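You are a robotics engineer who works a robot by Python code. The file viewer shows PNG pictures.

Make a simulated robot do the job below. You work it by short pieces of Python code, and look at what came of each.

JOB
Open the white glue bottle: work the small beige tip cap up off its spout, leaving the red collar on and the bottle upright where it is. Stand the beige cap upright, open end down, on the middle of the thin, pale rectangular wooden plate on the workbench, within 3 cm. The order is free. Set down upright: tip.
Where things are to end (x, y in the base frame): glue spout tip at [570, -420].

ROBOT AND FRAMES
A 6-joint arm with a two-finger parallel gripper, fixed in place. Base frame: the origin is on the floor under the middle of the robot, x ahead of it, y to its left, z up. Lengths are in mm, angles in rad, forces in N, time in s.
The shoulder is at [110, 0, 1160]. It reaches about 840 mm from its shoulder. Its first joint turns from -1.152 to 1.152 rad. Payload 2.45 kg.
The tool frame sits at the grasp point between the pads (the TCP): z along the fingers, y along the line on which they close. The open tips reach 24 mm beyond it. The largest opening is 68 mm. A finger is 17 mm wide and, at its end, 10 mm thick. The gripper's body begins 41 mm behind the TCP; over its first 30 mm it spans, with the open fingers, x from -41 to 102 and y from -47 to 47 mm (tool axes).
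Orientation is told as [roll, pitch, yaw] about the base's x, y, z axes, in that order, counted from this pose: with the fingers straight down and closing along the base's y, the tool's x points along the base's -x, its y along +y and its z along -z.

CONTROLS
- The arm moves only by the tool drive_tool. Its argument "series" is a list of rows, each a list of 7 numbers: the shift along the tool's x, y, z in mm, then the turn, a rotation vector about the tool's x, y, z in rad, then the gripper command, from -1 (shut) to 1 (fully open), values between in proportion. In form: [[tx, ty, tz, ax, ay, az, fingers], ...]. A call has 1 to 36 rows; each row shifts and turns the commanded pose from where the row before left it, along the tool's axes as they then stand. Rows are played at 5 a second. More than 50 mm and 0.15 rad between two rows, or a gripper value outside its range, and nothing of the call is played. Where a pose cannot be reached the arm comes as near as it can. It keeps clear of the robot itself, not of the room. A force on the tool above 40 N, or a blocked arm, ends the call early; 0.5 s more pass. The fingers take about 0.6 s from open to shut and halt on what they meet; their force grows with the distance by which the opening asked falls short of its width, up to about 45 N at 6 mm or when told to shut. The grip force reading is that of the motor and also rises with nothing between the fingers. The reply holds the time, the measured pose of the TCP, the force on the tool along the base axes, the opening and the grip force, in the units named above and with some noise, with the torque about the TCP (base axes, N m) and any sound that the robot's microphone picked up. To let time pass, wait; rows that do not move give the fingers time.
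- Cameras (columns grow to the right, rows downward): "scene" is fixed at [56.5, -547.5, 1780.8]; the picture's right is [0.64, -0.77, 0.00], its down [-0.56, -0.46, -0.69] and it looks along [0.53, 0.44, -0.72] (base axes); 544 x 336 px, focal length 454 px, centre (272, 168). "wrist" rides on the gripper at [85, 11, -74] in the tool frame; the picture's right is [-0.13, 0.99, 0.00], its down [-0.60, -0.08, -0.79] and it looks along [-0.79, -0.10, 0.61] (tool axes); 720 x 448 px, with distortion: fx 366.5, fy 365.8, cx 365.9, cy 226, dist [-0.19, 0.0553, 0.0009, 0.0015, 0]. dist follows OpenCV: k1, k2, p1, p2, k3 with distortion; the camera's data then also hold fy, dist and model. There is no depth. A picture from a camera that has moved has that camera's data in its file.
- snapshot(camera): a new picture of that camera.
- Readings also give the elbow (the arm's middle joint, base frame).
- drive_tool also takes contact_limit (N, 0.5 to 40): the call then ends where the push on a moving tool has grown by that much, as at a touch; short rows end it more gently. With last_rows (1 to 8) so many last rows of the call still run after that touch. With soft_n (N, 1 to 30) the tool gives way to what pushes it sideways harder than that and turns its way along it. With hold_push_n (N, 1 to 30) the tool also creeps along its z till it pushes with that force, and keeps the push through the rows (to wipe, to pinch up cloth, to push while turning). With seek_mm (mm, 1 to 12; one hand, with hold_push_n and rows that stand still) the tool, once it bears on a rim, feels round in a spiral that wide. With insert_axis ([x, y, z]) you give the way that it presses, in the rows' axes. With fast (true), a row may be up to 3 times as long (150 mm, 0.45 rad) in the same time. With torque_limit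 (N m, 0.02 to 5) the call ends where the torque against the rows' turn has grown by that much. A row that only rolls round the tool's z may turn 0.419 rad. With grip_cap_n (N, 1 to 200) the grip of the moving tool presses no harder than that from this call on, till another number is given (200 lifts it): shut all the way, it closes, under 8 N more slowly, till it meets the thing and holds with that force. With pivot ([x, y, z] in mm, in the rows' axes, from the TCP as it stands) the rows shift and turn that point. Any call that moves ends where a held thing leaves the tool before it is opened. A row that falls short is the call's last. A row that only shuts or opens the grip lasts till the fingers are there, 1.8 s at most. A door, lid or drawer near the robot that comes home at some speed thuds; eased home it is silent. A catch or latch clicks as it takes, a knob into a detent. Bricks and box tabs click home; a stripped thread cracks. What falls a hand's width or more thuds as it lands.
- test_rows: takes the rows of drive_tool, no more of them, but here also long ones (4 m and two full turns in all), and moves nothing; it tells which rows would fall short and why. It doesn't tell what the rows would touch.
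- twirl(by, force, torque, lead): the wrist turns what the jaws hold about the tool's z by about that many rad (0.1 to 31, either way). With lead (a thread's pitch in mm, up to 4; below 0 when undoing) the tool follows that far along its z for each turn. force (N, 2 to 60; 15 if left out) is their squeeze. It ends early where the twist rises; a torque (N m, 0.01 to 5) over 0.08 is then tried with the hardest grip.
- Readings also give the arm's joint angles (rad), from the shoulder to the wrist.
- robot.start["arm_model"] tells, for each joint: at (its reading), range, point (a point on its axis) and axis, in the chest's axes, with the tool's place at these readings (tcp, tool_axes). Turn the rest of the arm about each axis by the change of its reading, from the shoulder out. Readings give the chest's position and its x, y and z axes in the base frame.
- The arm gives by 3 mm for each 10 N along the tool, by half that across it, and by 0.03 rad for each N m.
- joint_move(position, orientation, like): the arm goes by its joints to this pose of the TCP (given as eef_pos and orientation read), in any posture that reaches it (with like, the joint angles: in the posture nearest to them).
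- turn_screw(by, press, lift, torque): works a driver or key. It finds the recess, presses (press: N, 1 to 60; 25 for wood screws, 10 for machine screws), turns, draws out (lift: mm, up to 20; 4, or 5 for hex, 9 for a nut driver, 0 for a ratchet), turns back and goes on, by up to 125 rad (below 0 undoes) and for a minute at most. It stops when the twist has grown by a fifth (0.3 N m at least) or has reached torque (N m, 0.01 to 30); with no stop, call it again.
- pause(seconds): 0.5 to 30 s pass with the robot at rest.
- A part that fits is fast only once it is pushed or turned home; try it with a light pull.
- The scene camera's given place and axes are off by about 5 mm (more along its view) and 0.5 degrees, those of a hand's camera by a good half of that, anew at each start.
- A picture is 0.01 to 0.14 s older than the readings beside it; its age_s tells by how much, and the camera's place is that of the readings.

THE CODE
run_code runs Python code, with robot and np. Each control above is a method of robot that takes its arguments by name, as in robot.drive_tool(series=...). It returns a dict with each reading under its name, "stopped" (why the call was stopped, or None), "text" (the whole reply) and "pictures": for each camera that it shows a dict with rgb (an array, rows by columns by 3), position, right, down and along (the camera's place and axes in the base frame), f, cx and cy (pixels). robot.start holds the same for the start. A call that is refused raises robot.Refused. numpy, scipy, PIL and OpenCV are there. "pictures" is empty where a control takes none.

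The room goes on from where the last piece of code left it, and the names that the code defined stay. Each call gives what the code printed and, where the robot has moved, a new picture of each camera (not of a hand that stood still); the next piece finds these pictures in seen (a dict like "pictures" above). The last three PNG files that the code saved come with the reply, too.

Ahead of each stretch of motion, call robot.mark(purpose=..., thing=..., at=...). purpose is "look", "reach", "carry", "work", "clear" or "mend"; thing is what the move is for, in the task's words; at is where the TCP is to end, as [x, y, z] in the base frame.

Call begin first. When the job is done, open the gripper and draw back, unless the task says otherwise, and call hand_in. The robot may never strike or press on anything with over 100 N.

Request:
begin()

```text
The code runs in /workdir/runs/start0.
time: 0.0
eef_pos: [448.0, 78.3, 1323.3]
orientation: [-0.001, -0.001, 0.002]
ft_force: [0.6, -0.1, -0.3]
torque: [0.02, -0.01, -0.03]
gripper_width: 68.1
finger_force: 0.1
joint angles: [-0.227, -0.079, 0.0, 1.667, 0.0, 1.553, 0.227]
elbow: [113.3, 0.3, 1478.2]
chest position: [109.3, 0.6, 1159.9]
chest axes: [[1.0, 0.0, 0.0], [0.0, 1.0, 0.0], [0.0, 0.0, 1.0]]
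at 0 s; pictures: scene, wrist
```

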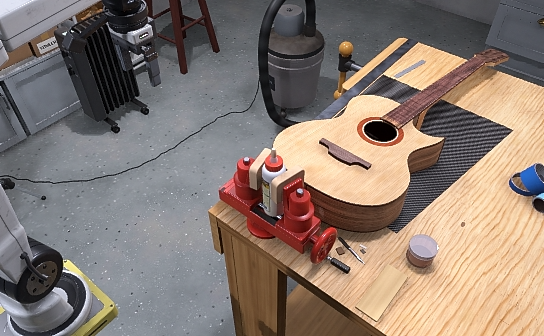

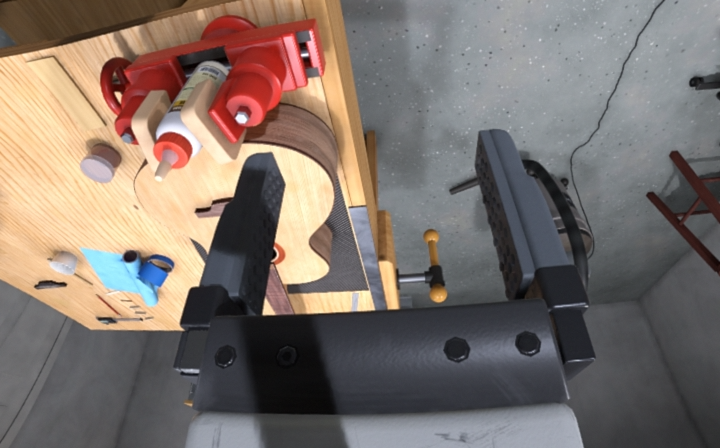

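```python
from PIL import Image
import cv2
S=robot.start
print(S.keys())
for k,v in S['pictures'].items():
    print(k,{a:b for a,b in v.items() if a!='rgb'})
print(S['arm_model'])
def crop(p,box,s,name):
    im=Image.fromarray(p['rgb']).crop(box); im=im.resize((im.width*s,im.height*s),Image.BICUBIC); im.save(name)
crop(S['pictures']['scene'],(210,130,350,280),7,'a.png')
crop(S['pictures']['wrist'],(90,20,330,220),5,'b.png')
crop(S['pictures']['scene'],(320,220,460,336),7,'c.png')
```

```text
dict_keys(['stopped', 'text', 'time', 'eef_pos', 'orientation', 'ft_force', 'torque', 'gripper_width', 'finger_force', 'joint angles', 'elbow', 'chest position', 'chest axes', 'pictures', 'arm_model'])
scene {'position': array([  56.5, -547.5, 1780.8]), 'right': array([ 0.6376, -0.7704,  0.    ]), 'down': array([-0.5569, -0.4609, -0.691 ]), 'along': array([ 0.5323,  0.4406, -0.7229]), 'f': 454.5, 'cx': 272.0, 'cy': 168.0, 'age_s': 0.053}
wrist {'position': array([ 363.1,   88.1, 1396.8]), 'right': array([1.297e-01, 9.915e-01, 8.000e-04]), 'down': array([ 0.6025, -0.0795,  0.7941]), 'along': array([ 0.7875, -0.1026, -0.6077]), 'f': 366.5, 'cx': 365.9, 'cy': 226.0, 'fy': 365.8, 'dist': array([-0.19  ,  0.0553,  0.0009,  0.0015,  0.    ]), 'model': 'radial', 'age_s': 0.031}
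{'at': [-0.22672, -0.07871, 0.0, 1.66714, 0.0, 1.55317, 0.22672], 'range': [[-1.11701, 1.11701], [-0.31416, 2.70526], [0.0, 0.0], [0.03491, 2.56563], [-2.86234, 2.86234], [-2.00713, 2.00713], [-3.00197, 3.00197]], 'point': [[0.0, 0.0, -118.0], [0.0, 0.0, 0.0], [-7.3, -1.7, 94.7], [3.5, 0.8, 318.1], [111.0, 25.6, 344.8], [338.4, 78.1, 340.7], [338.4, 78.1, 274.7]], 'axis': [[0.0, 0.0, -1.0], [-0.2248, 0.9744, 0.0], [0.0, 0.0, 0.0], [-0.2248, 0.9744, 0.0], [0.9743, 0.2247, -0.0175], [-0.2248, 0.9744, -0.0001], [0.0001, 0.0, -1.0]], 'slides': [False, False, False, False, False, False, False], 'tcp': [338.4, 78.1, 163.7], 'tool_axes': [[-1.0, 0.0, -0.0001], [0.0, 1.0, 0.0], [0.0001, 0.0, -1.0]]}
at 0 s; pictures: a.png, b.png, c.png
```

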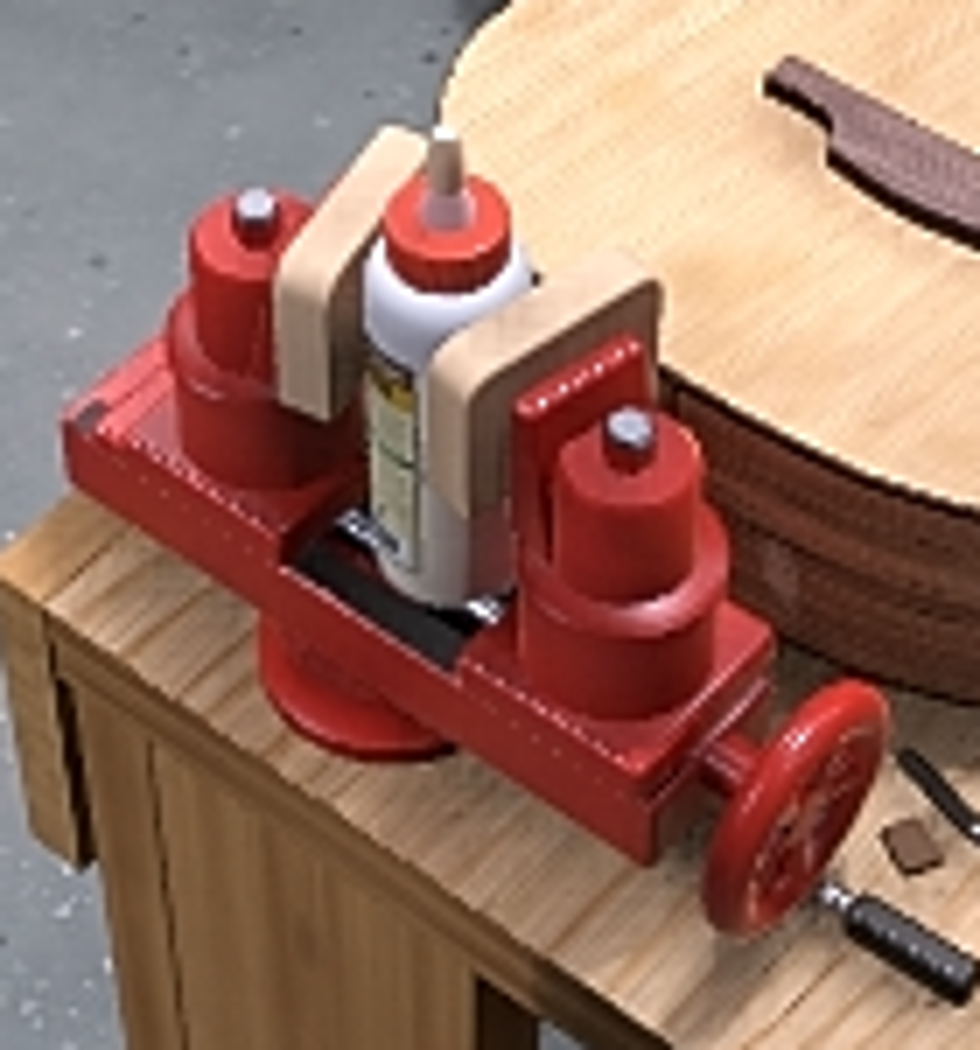

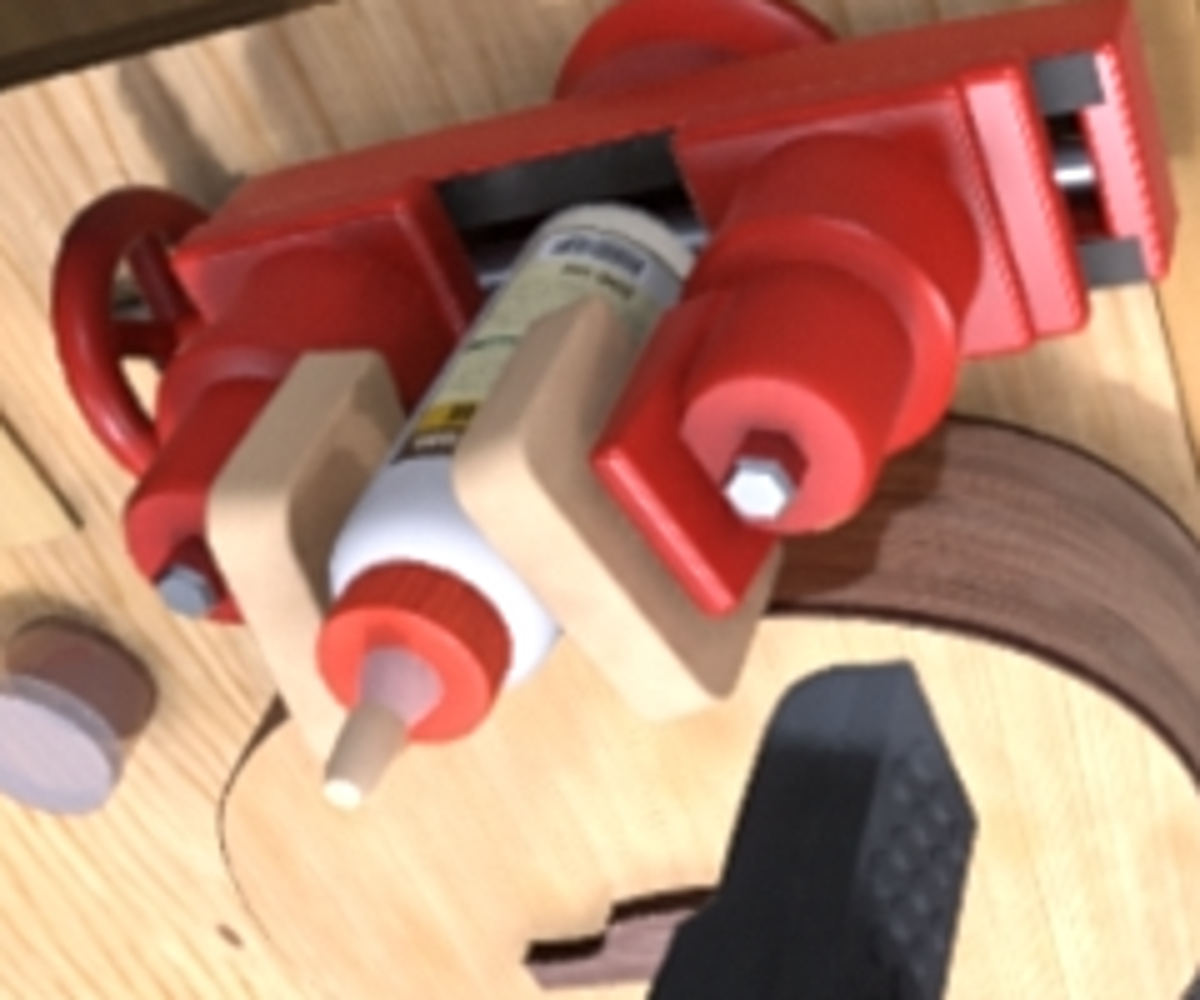

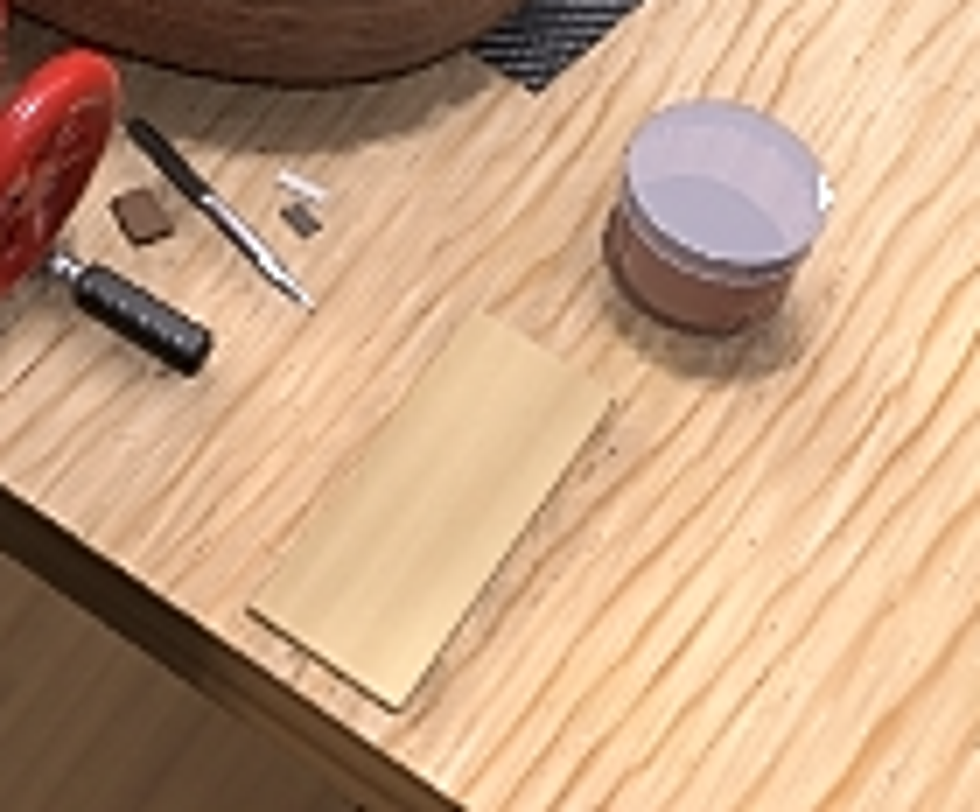

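```python
from scipy.spatial.transform import Rotation as Rot
def ray(p,u,v):
    if 'dist' in p:
        K=np.array([[p['f'],0,p['cx']],[0,p['fy'],p['cy']],[0,0,1.]])
        x,y=cv2.undistortPointsIter(np.array([[[u,v]]],float),K,np.array(p['dist']),None,None,(3,100,1e-9))[0,0]
    else: x,y=(u-p['cx'])/p['f'],(v-p['cy'])/p['f']
    d=x*p['right']+y*p['down']+p['along']
    return np.array(p['position'],float),d/np.linalg.norm(d)
def proj(p,X):
    d=np.array(X,float)-p['position']; c=np.array([d@p['right'],d@p['down'],d@p['along']])
    if 'dist' in p:
        K=np.array([[p['f'],0,p['cx']],[0,p['fy'],p['cy']],[0,0,1.]])
        return cv2.projectPoints(c[None],np.zeros(3),np.zeros(3),K,np.array(p['dist']))[0][0,0]
    return np.array([p['cx']+p['f']*c[0]/c[2],p['cy']+p['f']*c[1]/c[2]])
def tri(*rs):
    A=sum(np.eye(3)-np.outer(d,d) for o,d in rs); b=sum((np.eye(3)-np.outer(d,d))@o for o,d in rs)
    X=np.linalg.solve(A,b)
    return X.round(1),[round(float(np.linalg.norm(np.cross(X-o,d))),1) for o,d in rs]
def atz(r,z):
    o,d=r; return (o+d*(z-o[2])/d[2]).round(1)
sc=S['pictures']['scene']; w0=S['pictures']['wrist']
A=lambda x,y:ray(sc,210+x/7-.5,130+y/7-.5)
B=lambda x,y:ray(w0,90+x/5-.5,20+y/5-.5)
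C=lambda x,y:ray(sc,320+x/7-.5,220+y/7-.5)
print('cap top',tri(A(443,133),B(343,793)))
print('cap bottom',tri(A(447,188),B(381,722)))
print('collar top',tri(A(447,213),B(400,680)))
print('bolt L',tri(A(256,203),B(757,492)))
print('bolt R',tri(A(630,425),B(183,592)))
print('jar',tri(C(724,183),ray(w0,97,169)))
crop(w0,(0,20,160,200),6,'a.png')
```

```text
cap top (array([ 560. , -135.7, 1162.1]), [4.8, 4.8])
cap bottom (array([ 561.3, -136.6, 1140.5]), [5.3, 5.3])
collar top (array([ 561.2, -136.4, 1129.3]), [4.7, 4.7])
bolt L (array([ 556.5,  -64.8, 1091.2]), [4.8, 4.8])
bolt R (array([ 557. , -207.9, 1091. ]), [3.9, 3.9])
jar (array([ 696.9, -443.3,  956.6]), [3.5, 3.5])
at 0 s; pictures: a.png
```

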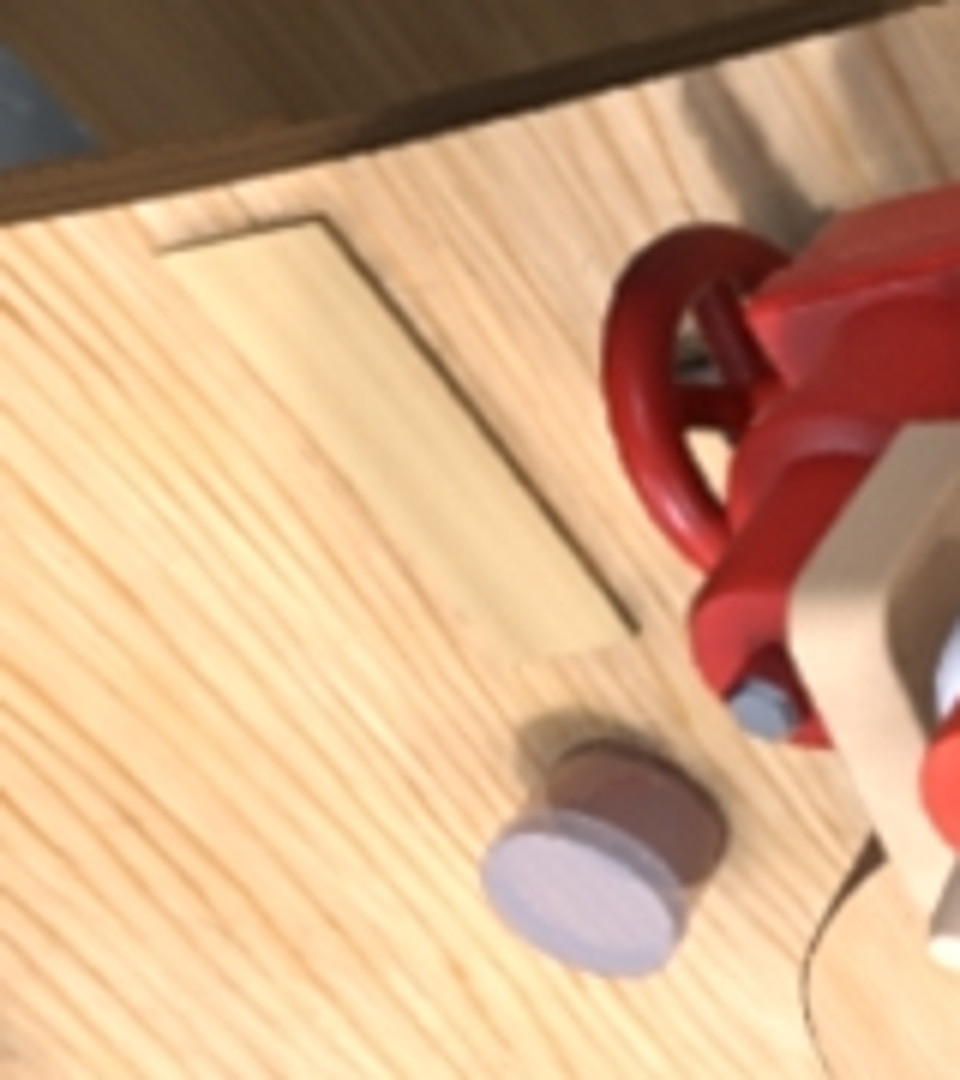

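```python
D=lambda x,y:ray(w0,x/6-.5,20+y/6-.5)
ps=[tri(C(247,607),D(320,221)),tri(C(397,706),D(160,254)),tri(C(614,396),D(520,664)),tri(C(480,308),D(632,635))]
for p in ps: print(p)
print(np.mean([p[0] for p in ps],0))
# cap size
d=np.linalg.norm(np.array([560,-136,1145])-sc['position']); print(d, d/454.5*(464-430)/7, d/454.5*(511-385)/7)
a,b=B(357,706),B(407,738)
dd=np.linalg.norm(np.array([560,-136,1141])-w0['position']); print(dd*np.linalg.norm(a[1]-b[1]))
a,b=B(326,783),B(360,803)
dd=np.linalg.norm(np.array([560,-136,1162])-w0['position']); print(dd*np.linalg.norm(a[1]-b[1]))
for r in (A(443,133),B(343,793)): print(atz(r,1162))
for x in ([448,78.3,1323.3],[448,78.3-39,1299.3],[448,78.3+39,1299.3]): print(proj(sc,x),proj(w0,x))
crop(sc,(90,0,190,100),9,'a.png')
crop(w0,(180,100,600,340),3,'b.png')
```

```text
(array([ 505.9, -399.5,  915.9]), [4.8, 4.8])
(array([ 506.4, -448.8,  916.2]), [4.0, 4.0])
(array([ 638.8, -447.9,  913.5]), [5.0, 5.0])
(array([ 636.6, -401.1,  916.7]), [3.9, 3.9])
[ 571.925 -424.325  915.575]
909.4427634546332 9.719017431229775 36.01753518632211
11.336688984307726
7.250803451640172
[ 553.9 -137.8 1162. ]
[ 566.5 -138.6 1162. ]
[142.3203815   61.84208347] [369.92462255 205.09789479]
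[159.10199065  81.13588471] [263.5288364  164.90782128]
[131.51547677  65.41373198] [481.36981348 143.49230795]
at 0 s; pictures: a.png, b.png
```

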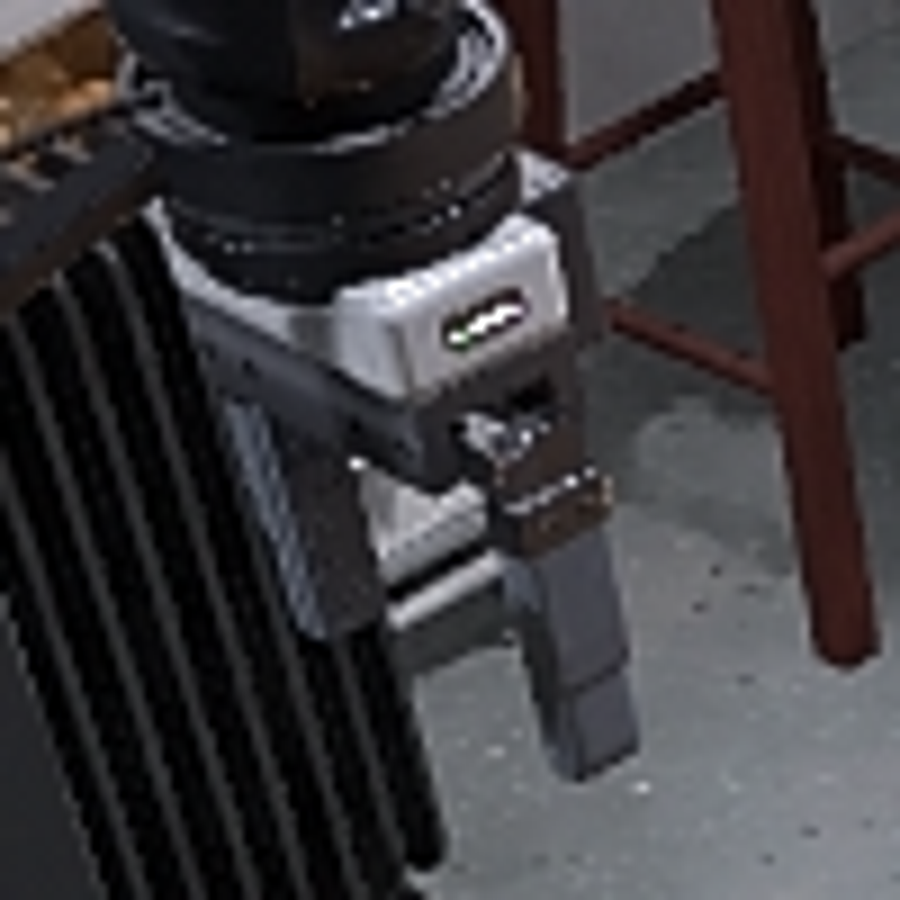

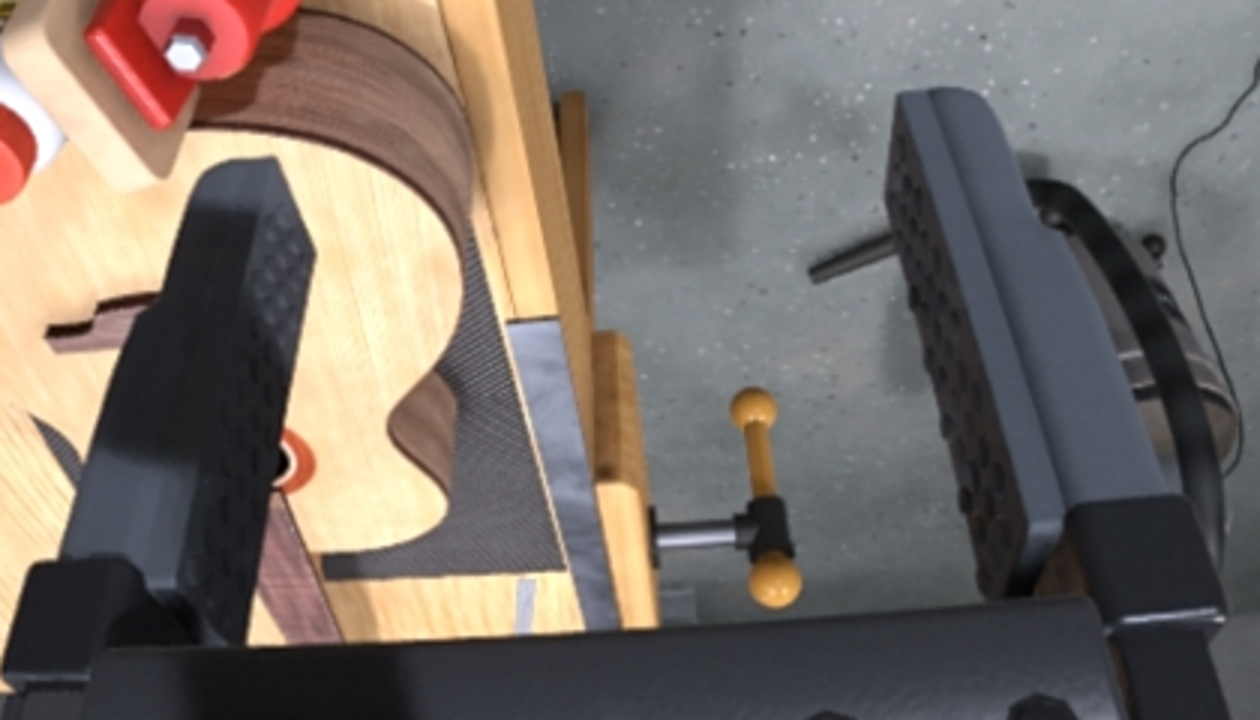

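```python
R0=np.diag([-1.,1,-1])
def Rm(o): return Rot.from_euler('xyz',o).as_matrix()@R0
cur=S
def g(w): return float(np.clip(w/34-1,-1,1))
def rows_from(poses,p0,Rc,grips):
    rows=[]; p=np.array(p0,float)
    for (q,Rq),f in zip(poses,grips):
        rows.append([*map(float,Rc.T@(q-p)),*map(float,Rot.from_matrix(Rc.T@Rq).as_rotvec()),float(f)])
        p,Rc=np.array(q,float),Rq
    return rows
def path(ctrl,ori,n,f0,f1,p0=None,o0=None):
    from math import comb
    p0=np.array(cur['eef_pos'] if p0 is None else p0,float); Ra=Rm(cur['orientation'] if o0 is None else o0); Rb=Rm(ori)
    P=[p0]+[np.array(c,float) for c in ctrl]; m=len(P)-1
    rv=Rot.from_matrix(Ra.T@Rb).as_rotvec()
    poses=[];gr=[]
    for i in range(1,n+1):
        t=i/n; s=t*t*(3-2*t)
        poses.append((sum(comb(m,k)*s**k*(1-s)**(m-k)*P[k] for k in range(m+1)),Ra@Rot.from_rotvec(rv*s).as_matrix())); gr.append(f0+(f1-f0)*t)
    return rows_from(poses,p0,Ra,gr)
print(robot.test_rows(series=path([[562,-137,1215]],[0,0,0],10,1,0))['text'])
for yaw in (0,-.5):
    print(robot.test_rows(series=path([[571,-422,940]],[0,0,yaw],10,1,0))['text'])
for nm,r in (('handle end',C(195,360)),('wheel top',A(850,690))):
    o,d=r; print(nm,[ (o+d*(x-o[0])/d[0]).round() for x in (535,557,580)])
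```

```text
every row is in reach
every row is in reach
every row is in reach
handle end [array([ 535., -353.,  959.]), array([ 557., -344.,  921.]), array([ 580., -334.,  881.])]
wheel top [array([ 535., -300., 1061.]), array([ 557., -289., 1028.]), array([ 580., -277.,  993.])]
at 0 s; pictures: scene, wrist
```

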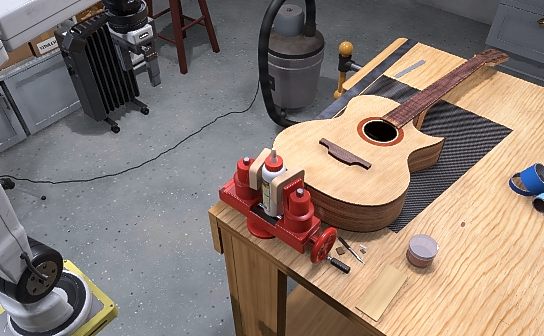

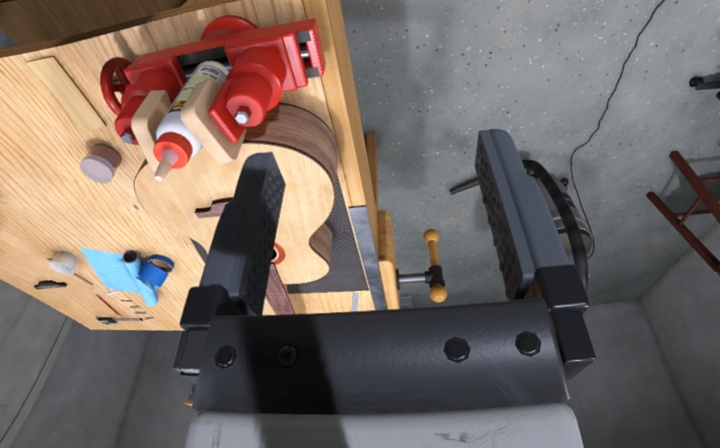

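```python
def show(r):
    global cur
    cur=r; print(r['text'])
robot.mark(purpose='reach',thing='beige tip cap',at=[563,-137,1210])
rows=path([[563,-137,1290],[563,-137,1210]],[0,0,0],13,1,g(32))
print(np.linalg.norm(np.array(rows)[:,:3],axis=1).round())
show(robot.drive_tool(series=rows))
```

```text
[ 8. 22. 32. 37. 38. 36. 31. 25. 20. 15. 11.  7.  3.]
time: 3.0
eef_pos: [563.0, -138.4, 1210.4]
orientation: [0.001, -0.003, 0.004]
ft_force: [0.1, 0.3, 0.1]
torque: [0.0, 0.0, 0.0]
gripper_width: 32.0
finger_force: 0.1
joint angles: [0.295, 0.346, 0.0, 1.487, 0.002, 1.307, -0.298]
elbow: [238.1, -38.0, 1447.4]
joints allow a turn about the tool's z of: [3.316, -2.618]
chest position: [109.3, 0.6, 1159.9]
chest axes: [[1.0, 0.0, 0.0], [0.0, 1.0, 0.0], [0.0, 0.0, 1.0]]
at 3 s; pictures: scene, wrist
```

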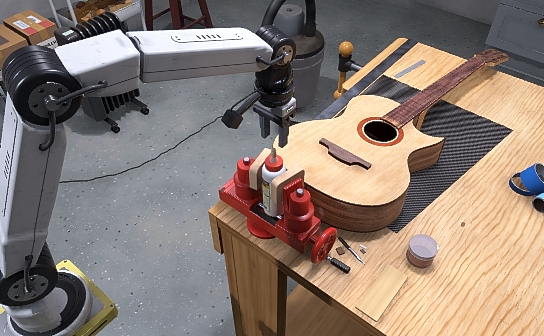

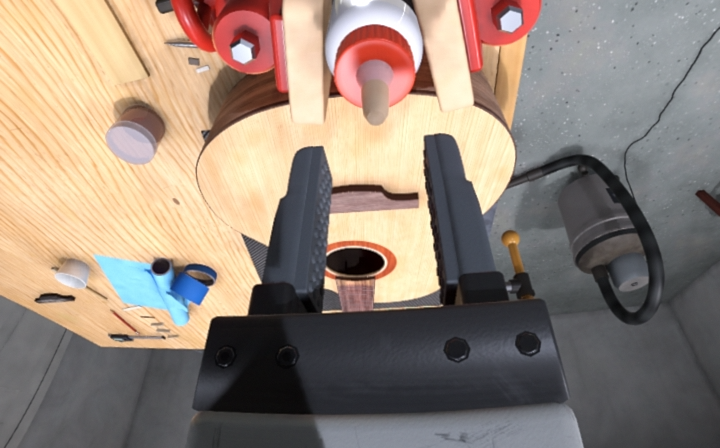

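```python
w1=seen['wrist']; s1=seen['scene']
print({a:b for a,b in w1.items() if a!='rgb'})
crop(w1,(280,10,470,210),5,'a.png')
crop(w1,(335,50,415,140),11,'b.png')
crop(s1,(245,105,305,180),13,'c.png')
```

```text
{'position': array([ 478.5, -127.5, 1283.9]), 'right': array([0.1267, 0.9919, 0.0015]), 'down': array([ 0.6012, -0.0778,  0.7953]), 'along': array([ 0.789 , -0.0998, -0.6061]), 'f': 366.5, 'cx': 365.9, 'cy': 226.0, 'fy': 365.8, 'dist': array([-0.19  ,  0.0553,  0.0009,  0.0015,  0.    ]), 'model': 'radial', 'age_s': 0.026}
at 3 s; pictures: a.png, b.png, c.png
```

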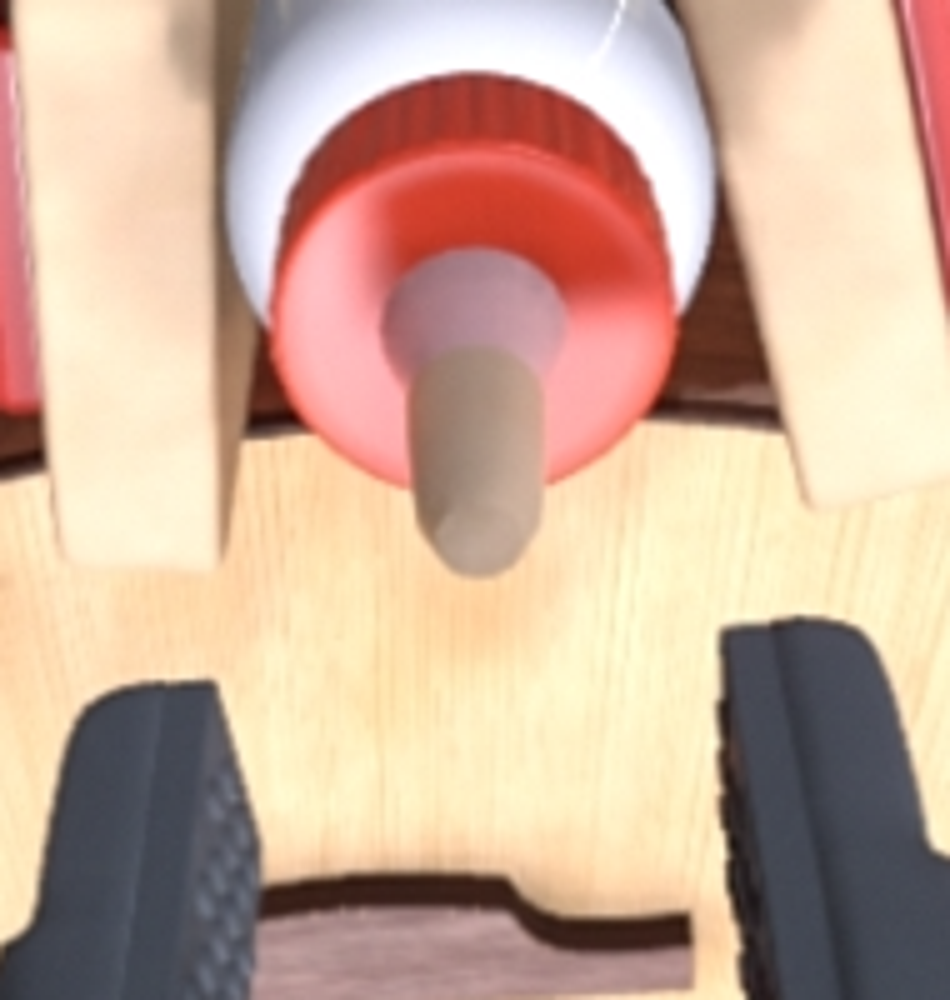

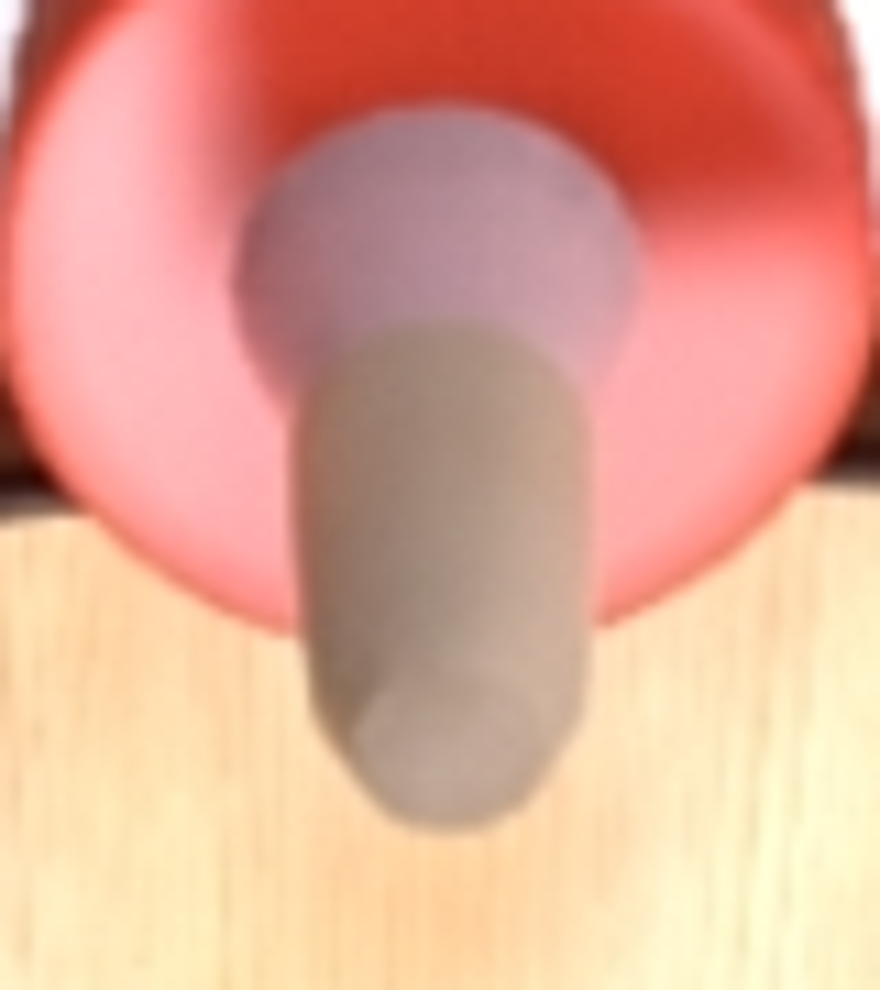

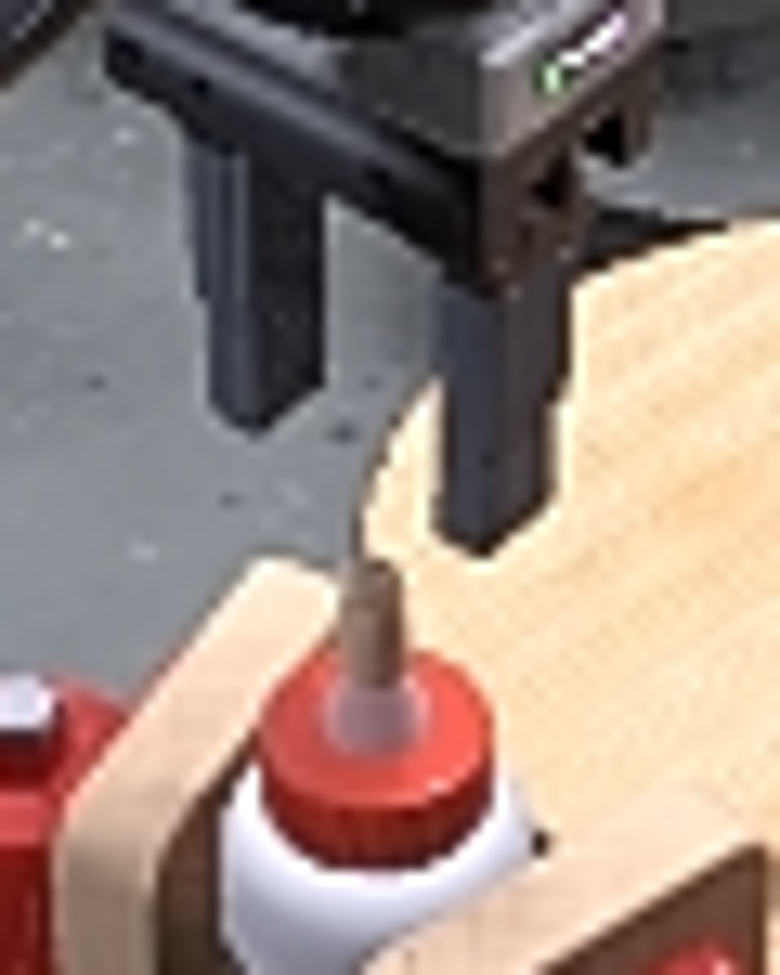

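```python
E=lambda x,y:ray(w1,280+x/5-.5,10+y/5-.5)
F=lambda x,y:ray(w1,335+x/11-.5,50+y/11-.5)
G=lambda x,y:ray(s1,245+x/13-.5,105+y/13-.5)
print('cap top',tri(F(450,752),B(343,793)),tri(F(450,752),A(443,133)))
print('cap bottom',tri(F(442,452),B(381,722)))
print('collar',tri(E(474,322),B(400,680)))
print('bolt L',tri(ray(w1,510,18),B(757,492)),'bolt R',tri(ray(w1,242,52),B(183,592)))
print('plate corner',tri(ray(w1,147,77),D(632,635)),'jar',tri(ray(w1,131,143),ray(w0,97,169)))
p=np.array(cur['eef_pos']);R=Rm(cur['orientation'])
for t in ([8.5,-16,24],[8.5,16,24],[-8.5,-16,24],[-8.5,16,24]):
    u=proj(w1,p+R@t); print(t,((u+.5-[280,10])*5).round())
p=np.array(S['eef_pos']);R=Rm(S['orientation'])
for t in ([8.5,-34,24],[8.5,34,24],[-8.5,-34,24],[-8.5,34,24]):
    u=proj(w0,p+R@t); print(t,((u+.5-[180,100])*3).round())
p=np.array(cur['eef_pos']);R=Rm(cur['orientation'])
for t in ([8.5,-26,24],[8.5,16,24],[-8.5,-26,24],[-8.5,16,24]):
    u=proj(s1,p+R@t); print('scene',t,((u+.5-[245,105])*13).round())
print('finger corner by both',tri(G(257,437),E(723,630)),p+R@[8.5,16,24])
```

```text
cap top (array([ 563.1, -134.5, 1166.3]), [0.3, 0.3]) (array([ 562.7, -134.3, 1159. ]), [5.0, 5.0])
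cap bottom (array([ 563.7, -134.5, 1146.2]), [0.1, 0.1])
collar (array([ 562.6, -134.2, 1134.7]), [0.2, 0.2])
bolt L (array([ 558. ,  -63.5, 1096.9]), [0.4, 0.4]) bolt R (array([ 559.2, -205.9, 1095.4]), [0.4, 0.4])
plate corner (array([ 640.7, -401.6,  918.4]), [0.5, 0.5]) jar (array([ 697.7, -439.9,  961.5]), [0.2, 0.2])
[8.5, -16, 24] [178. 644.]
[8.5, 16, 24] [653. 593.]
[-8.5, -16, 24] [231. 821.]
[-8.5, 16, 24] [663. 780.]
[8.5, -34, 24] [268. 139.]
[8.5, 34, 24] [868.  76.]
[-8.5, -34, 24] [311. 241.]
[-8.5, 34, 24] [857. 189.]
scene [8.5, -26, 24] [511. 530.]
scene [8.5, 16, 24] [291. 407.]
scene [-8.5, -26, 24] [583. 468.]
scene [-8.5, 16, 24] [363. 348.]
finger corner by both (array([ 555.7, -117.7, 1182. ]), [4.6, 4.6]) [ 554.50796173 -122.40984815 1186.39061996]
at 3 s; pictures: none, as the robot has not moved
```

```python
def avg(cam,n=8):
    rs=[robot.snapshot(camera=cam) for i in range(n)]
    ps=[r['pictures'][cam] for r in rs]
    o=dict(ps[0])
    for k in ('position','right','down','along'): o[k]=np.mean([p[k] for p in ps],0)
    o['rgb']=np.mean([p['rgb'] for p in ps],0).round().astype(np.uint8)
    return o,rs
w1,rs=avg('wrist',6)
print(rs[0]['text'])
for r in rs: print(r.get('eef_pos'),r.get('orientation'),r['pictures']['wrist']['position'],r['pictures']['wrist']['right'])
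crop(w1,(280,120,470,330),5,'a.png')
```

```text
taken
None None [ 478.5 -127.5 1283.9] [0.1267 0.9919 0.0015]
None None [ 478.5 -127.5 1283.9] [0.1267 0.9919 0.0015]
None None [ 478.5 -127.5 1283.9] [0.1267 0.9919 0.0015]
None None [ 478.5 -127.5 1283.9] [0.1267 0.9919 0.0015]
None None [ 478.5 -127.5 1283.9] [0.1267 0.9919 0.0015]
None None [ 478.5 -127.5 1283.9] [0.1267 0.9919 0.0015]
at 3 s; pictures: a.png
```

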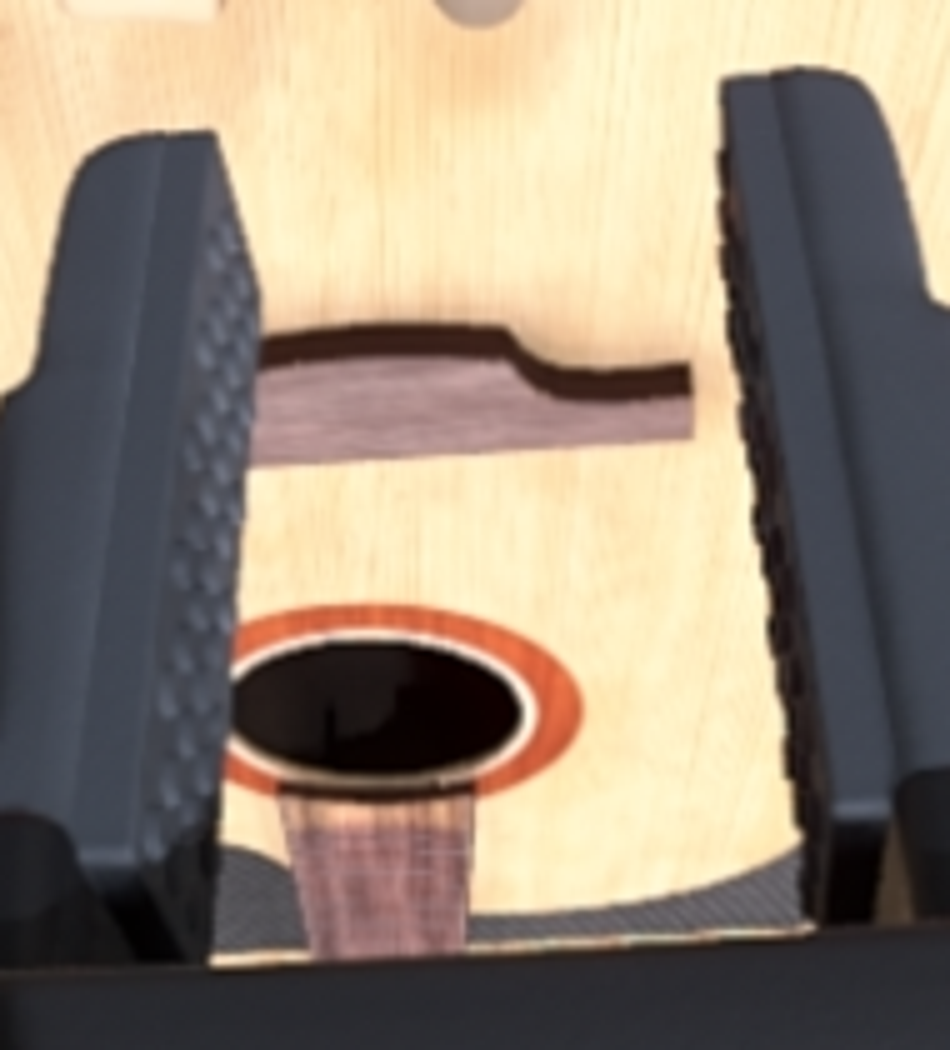

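```python
H=lambda x,y:ray(w0,180+x/3-.5,100+y/3-.5)
I=lambda x,y:ray(w1,280+x/5-.5,120+y/5-.5)
Ra=Rm(S['orientation']);Rb=Rm(cur['orientation'])
for w,R in ((w0,Ra),(w1,Rb)): print([ (R.T@w[k]).round(4) for k in ('right','down','along')])
def fin(r0,r1,s): 
    return tri((np.array([0,-s*18.0,0]),Ra.T@r0[1]),(np.zeros(3),Rb.T@r1[1]))
L=fin(H(275,157),I(215,131),-1);Rr=fin(H(897,93),I(722,78),1);Lf=fin(H(315,255),I(260,298),-1)
print(L,Rr,Lf)
print(fin(H(1030,525),I(835,803),1))
for r in (I(215,131),I(722,78),I(260,298)):
    d=Rb.T@r[1]; print([(d*z/d[2]).round(1) for z in (95,98)])
for r in (H(275,157),H(897,93),H(315,255),H(886,205)):
    d=Ra.T@r[1]; print([(d*z/d[2]).round(1) for z in (95,98)])
for X in ([563.1,-134.5,1166.3],[563.7,-134.5,1146.2],[562.6,-134.2,1134.7]): print(Rb.T@(X-w1['position']))
for X,a,b in (([563.7,-134.5,1146.2],F(290,452),F(595,452)),([563.1,-134.5,1163],F(310,690),F(588,690)),([563.1,-134.5,1166.3],F(355,752),F(545,752))):
    print(np.linalg.norm(X-w1['position'])*np.linalg.norm(a[1]-b[1]))
```

```text
[array([-0.1317,  0.9912, -0.0017]), array([-0.6031, -0.0815, -0.7934]), array([-0.7867, -0.1036,  0.6086])]
[array([-1.307e-01,  9.914e-01, -1.000e-04]), array([-0.6033, -0.0794, -0.7936]), array([-0.7868, -0.1036,  0.6084])]
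(array([-76.8, -24.7,  94.7]), [0.0, 0.0]) (array([-77.2,   8.9,  95.3]), [0.0, 0.0]) (array([-93. , -25. ,  94.8]), [0.1, 0.1])
(array([-76.6,   8.9,  41.3]), [0.1, 0.1])
[array([-77.1, -24.8,  95. ]), array([-79.5, -25.6,  98. ])]
[array([-77. ,   8.9,  95. ]), array([-79.4,   9.2,  98. ])]
[array([-93.1, -25. ,  95. ]), array([-96.1, -25.8,  98. ])]
[array([-77. , -42.8,  95. ]), array([-79.4, -44.2,  98. ])]
[array([-77. ,  26.9,  95. ]), array([-79.4,  27.7,  98. ])]
[array([-93.3, -43.1,  95. ]), array([-96.3, -44.4,  98. ])]
[array([-93.9,  27.1,  95. ]), array([-96.9,  28. ,  98. ])]
[-84.21814323  -7.45619259 117.84578712]
[-84.75783582  -7.47869429 137.9474842 ]
[-83.62454962  -7.18579351 149.44443473]
11.76913983165961
9.89154132945522
6.6566478513204865
at 3 s; pictures: none, as the robot has not moved
```

```python
robot.mark(purpose='reach',thing='beige tip cap',at=[562.3,-137,1170.5])
def lin(d,rv,n,f0,f1):
    t=np.arange(n+1)/n; s=np.diff(t*t*(3-2*t))
    return [[*map(float,np.array(d)*s[i]),*map(float,np.array(rv)*s[i]),float(f0+(f1-f0)*t[i+1])] for i in range(n)]
show(robot.drive_tool(series=lin([0.8,0.5,40],[0,0,0],6,g(32),g(22))))
w2,_=avg('wrist',4); crop(w2,(300,60,450,240),6,'a.png')
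s2,_=avg('scene',4); crop(s2,(245,115,305,190),13,'c.png')
print(w2['position'])
```

```text
time: 4.6
eef_pos: [561.4, -135.8, 1170.0]
orientation: [0.001, -0.003, 0.004]
ft_force: [-0.4, -0.3, 1.1]
torque: [0.01, -0.03, 0.0]
gripper_width: 21.9
finger_force: 0.0
joint angles: [0.295, 0.372, 0.0, 1.569, 0.002, 1.197, -0.297]
elbow: [248.3, -41.6, 1447.2]
joints allow a turn about the tool's z of: [3.316, -2.618]
chest position: [109.3, 0.6, 1159.9]
chest axes: [[1.0, 0.0, 0.0], [0.0, 1.0, 0.0], [0.0, 0.0, 1.0]]
[ 477.2 -126.1 1244. ]
at 5 s; pictures: scene, wrist, a.png, c.png
```

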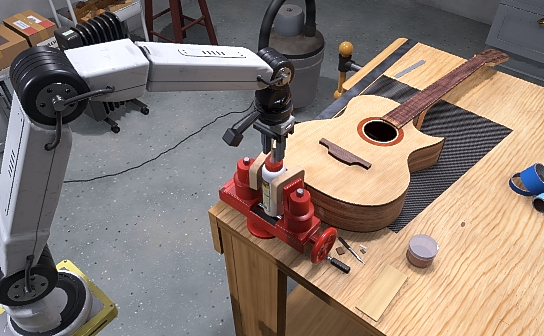

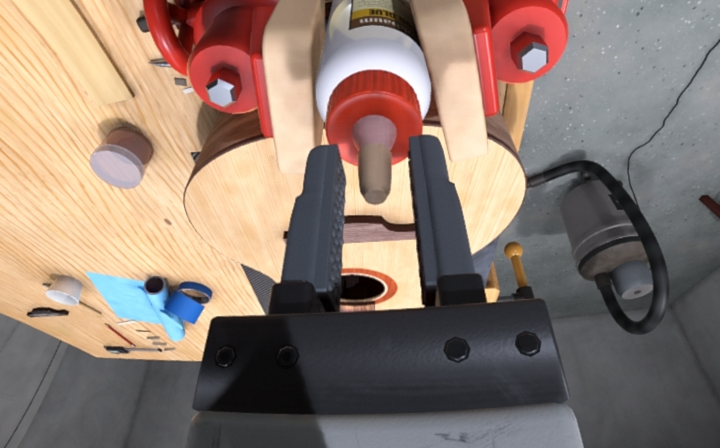

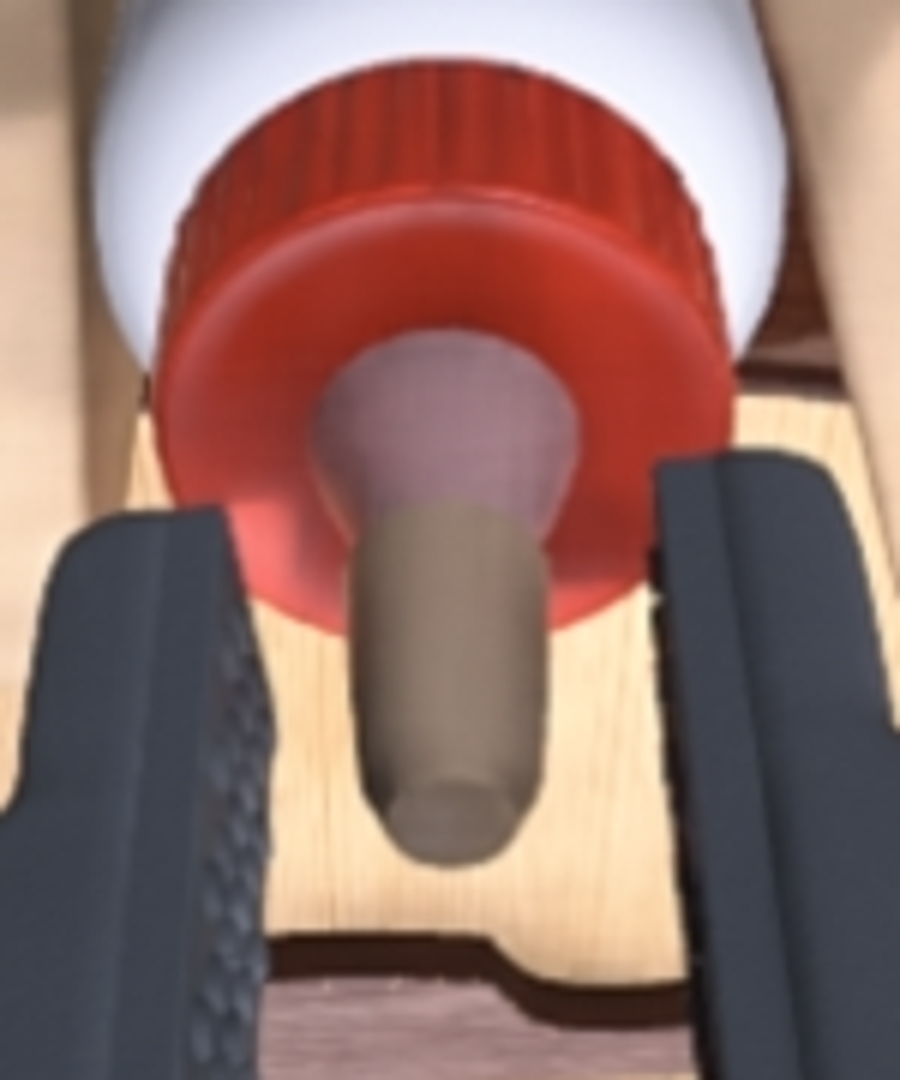

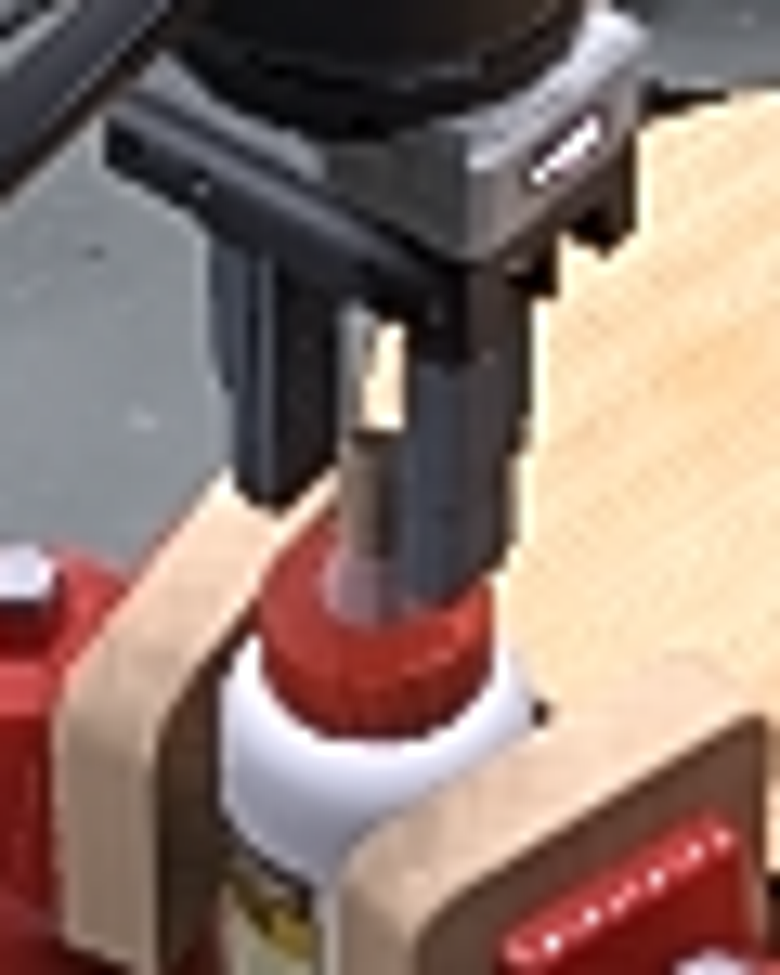

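```python
J=lambda x,y:ray(w2,300+x/6-.5,60+y/6-.5)
Rc=Rm(cur['orientation'])
for nm,rs_ in (('top',(J(452,822),F(450,752),B(343,793))),('bot',(J(450,575),F(442,445),B(381,722))),('spout base',(J(446,432),F(438,282),B(400,680))),('rim near',(J(448,499),F(442,318)))):
    for sub in (rs_,rs_[:2]):
        X,e=tri(*sub); print(nm,X,e,(Rc.T@(X-w2['position'])-[-85.1,-7.95,95]).round(1))
d=Rc.T@J(448,499)[1]
for x in (-78.3,-79.3,-80.3): print((d*x/d[0]).round(1))
```

```text
top [ 563.  -134.4 1166.5] [0.2, 0.4, 0.3] [ -0.4  -0.8 -17.3]
top [ 564.3 -134.4 1165.2] [0.1, 0.1] [ -1.7  -0.8 -15.9]
bot [ 563.4 -134.2 1146.5] [0.2, 0.2, 0.1] [-0.8 -0.6  2.7]
bot [ 563.2 -134.2 1146.8] [0.2, 0.2] [-0.6 -0.6  2.4]
spout base [ 562.8 -134.2 1134.6] [0.5, 0.3, 0.2] [-0.1 -0.6 14.6]
spout base [ 565.3 -134.4 1130.6] [0.1, 0.1] [-2.6 -0.8 18.7]
rim near [ 558.1 -133.7 1146. ] [0.1, 0.1] [ 4.5 -0.1  3.2]
rim near [ 558.1 -133.7 1146. ] [0.1, 0.1] [ 4.5 -0.1  3.2]
[-78.3  -7.6  95.4]
[-79.3  -7.7  96.6]
[-80.3  -7.8  97.8]
at 5 s; pictures: none, as the robot has not moved
```

```python
robot.mark(purpose='reach',thing='beige tip cap',at=[562.3,-137,1170.3])
show(robot.drive_tool(series=[[-0.3,-0.4,0,0,0,0,-1]]+[[0,0,0,0,0,0,-1]]*3,grip_cap_n=32))
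w3,_=avg('wrist',4); crop(w3,(300,60,450,240),6,'a.png')
```

```text
time: 6.0
eef_pos: [561.5, -136.1, 1170.0]
orientation: [0.001, -0.002, 0.002]
ft_force: [0.2, -0.2, 0.0]
mean force: [0.06, -0.27, -0.03]
torque: [0.01, -0.03, 0.04]
gripper_width: 11.1
finger_force: 28.6
joint angles: [0.295, 0.372, 0.0, 1.569, 0.002, 1.197, -0.297]
elbow: [248.3, -41.6, 1447.2]
joints allow a turn about the tool's z of: [3.316, -2.618]
chest position: [109.3, 0.6, 1159.9]
chest axes: [[1.0, 0.0, 0.0], [0.0, 1.0, 0.0], [0.0, 0.0, 1.0]]
at 6 s; pictures: scene, wrist, a.png
```

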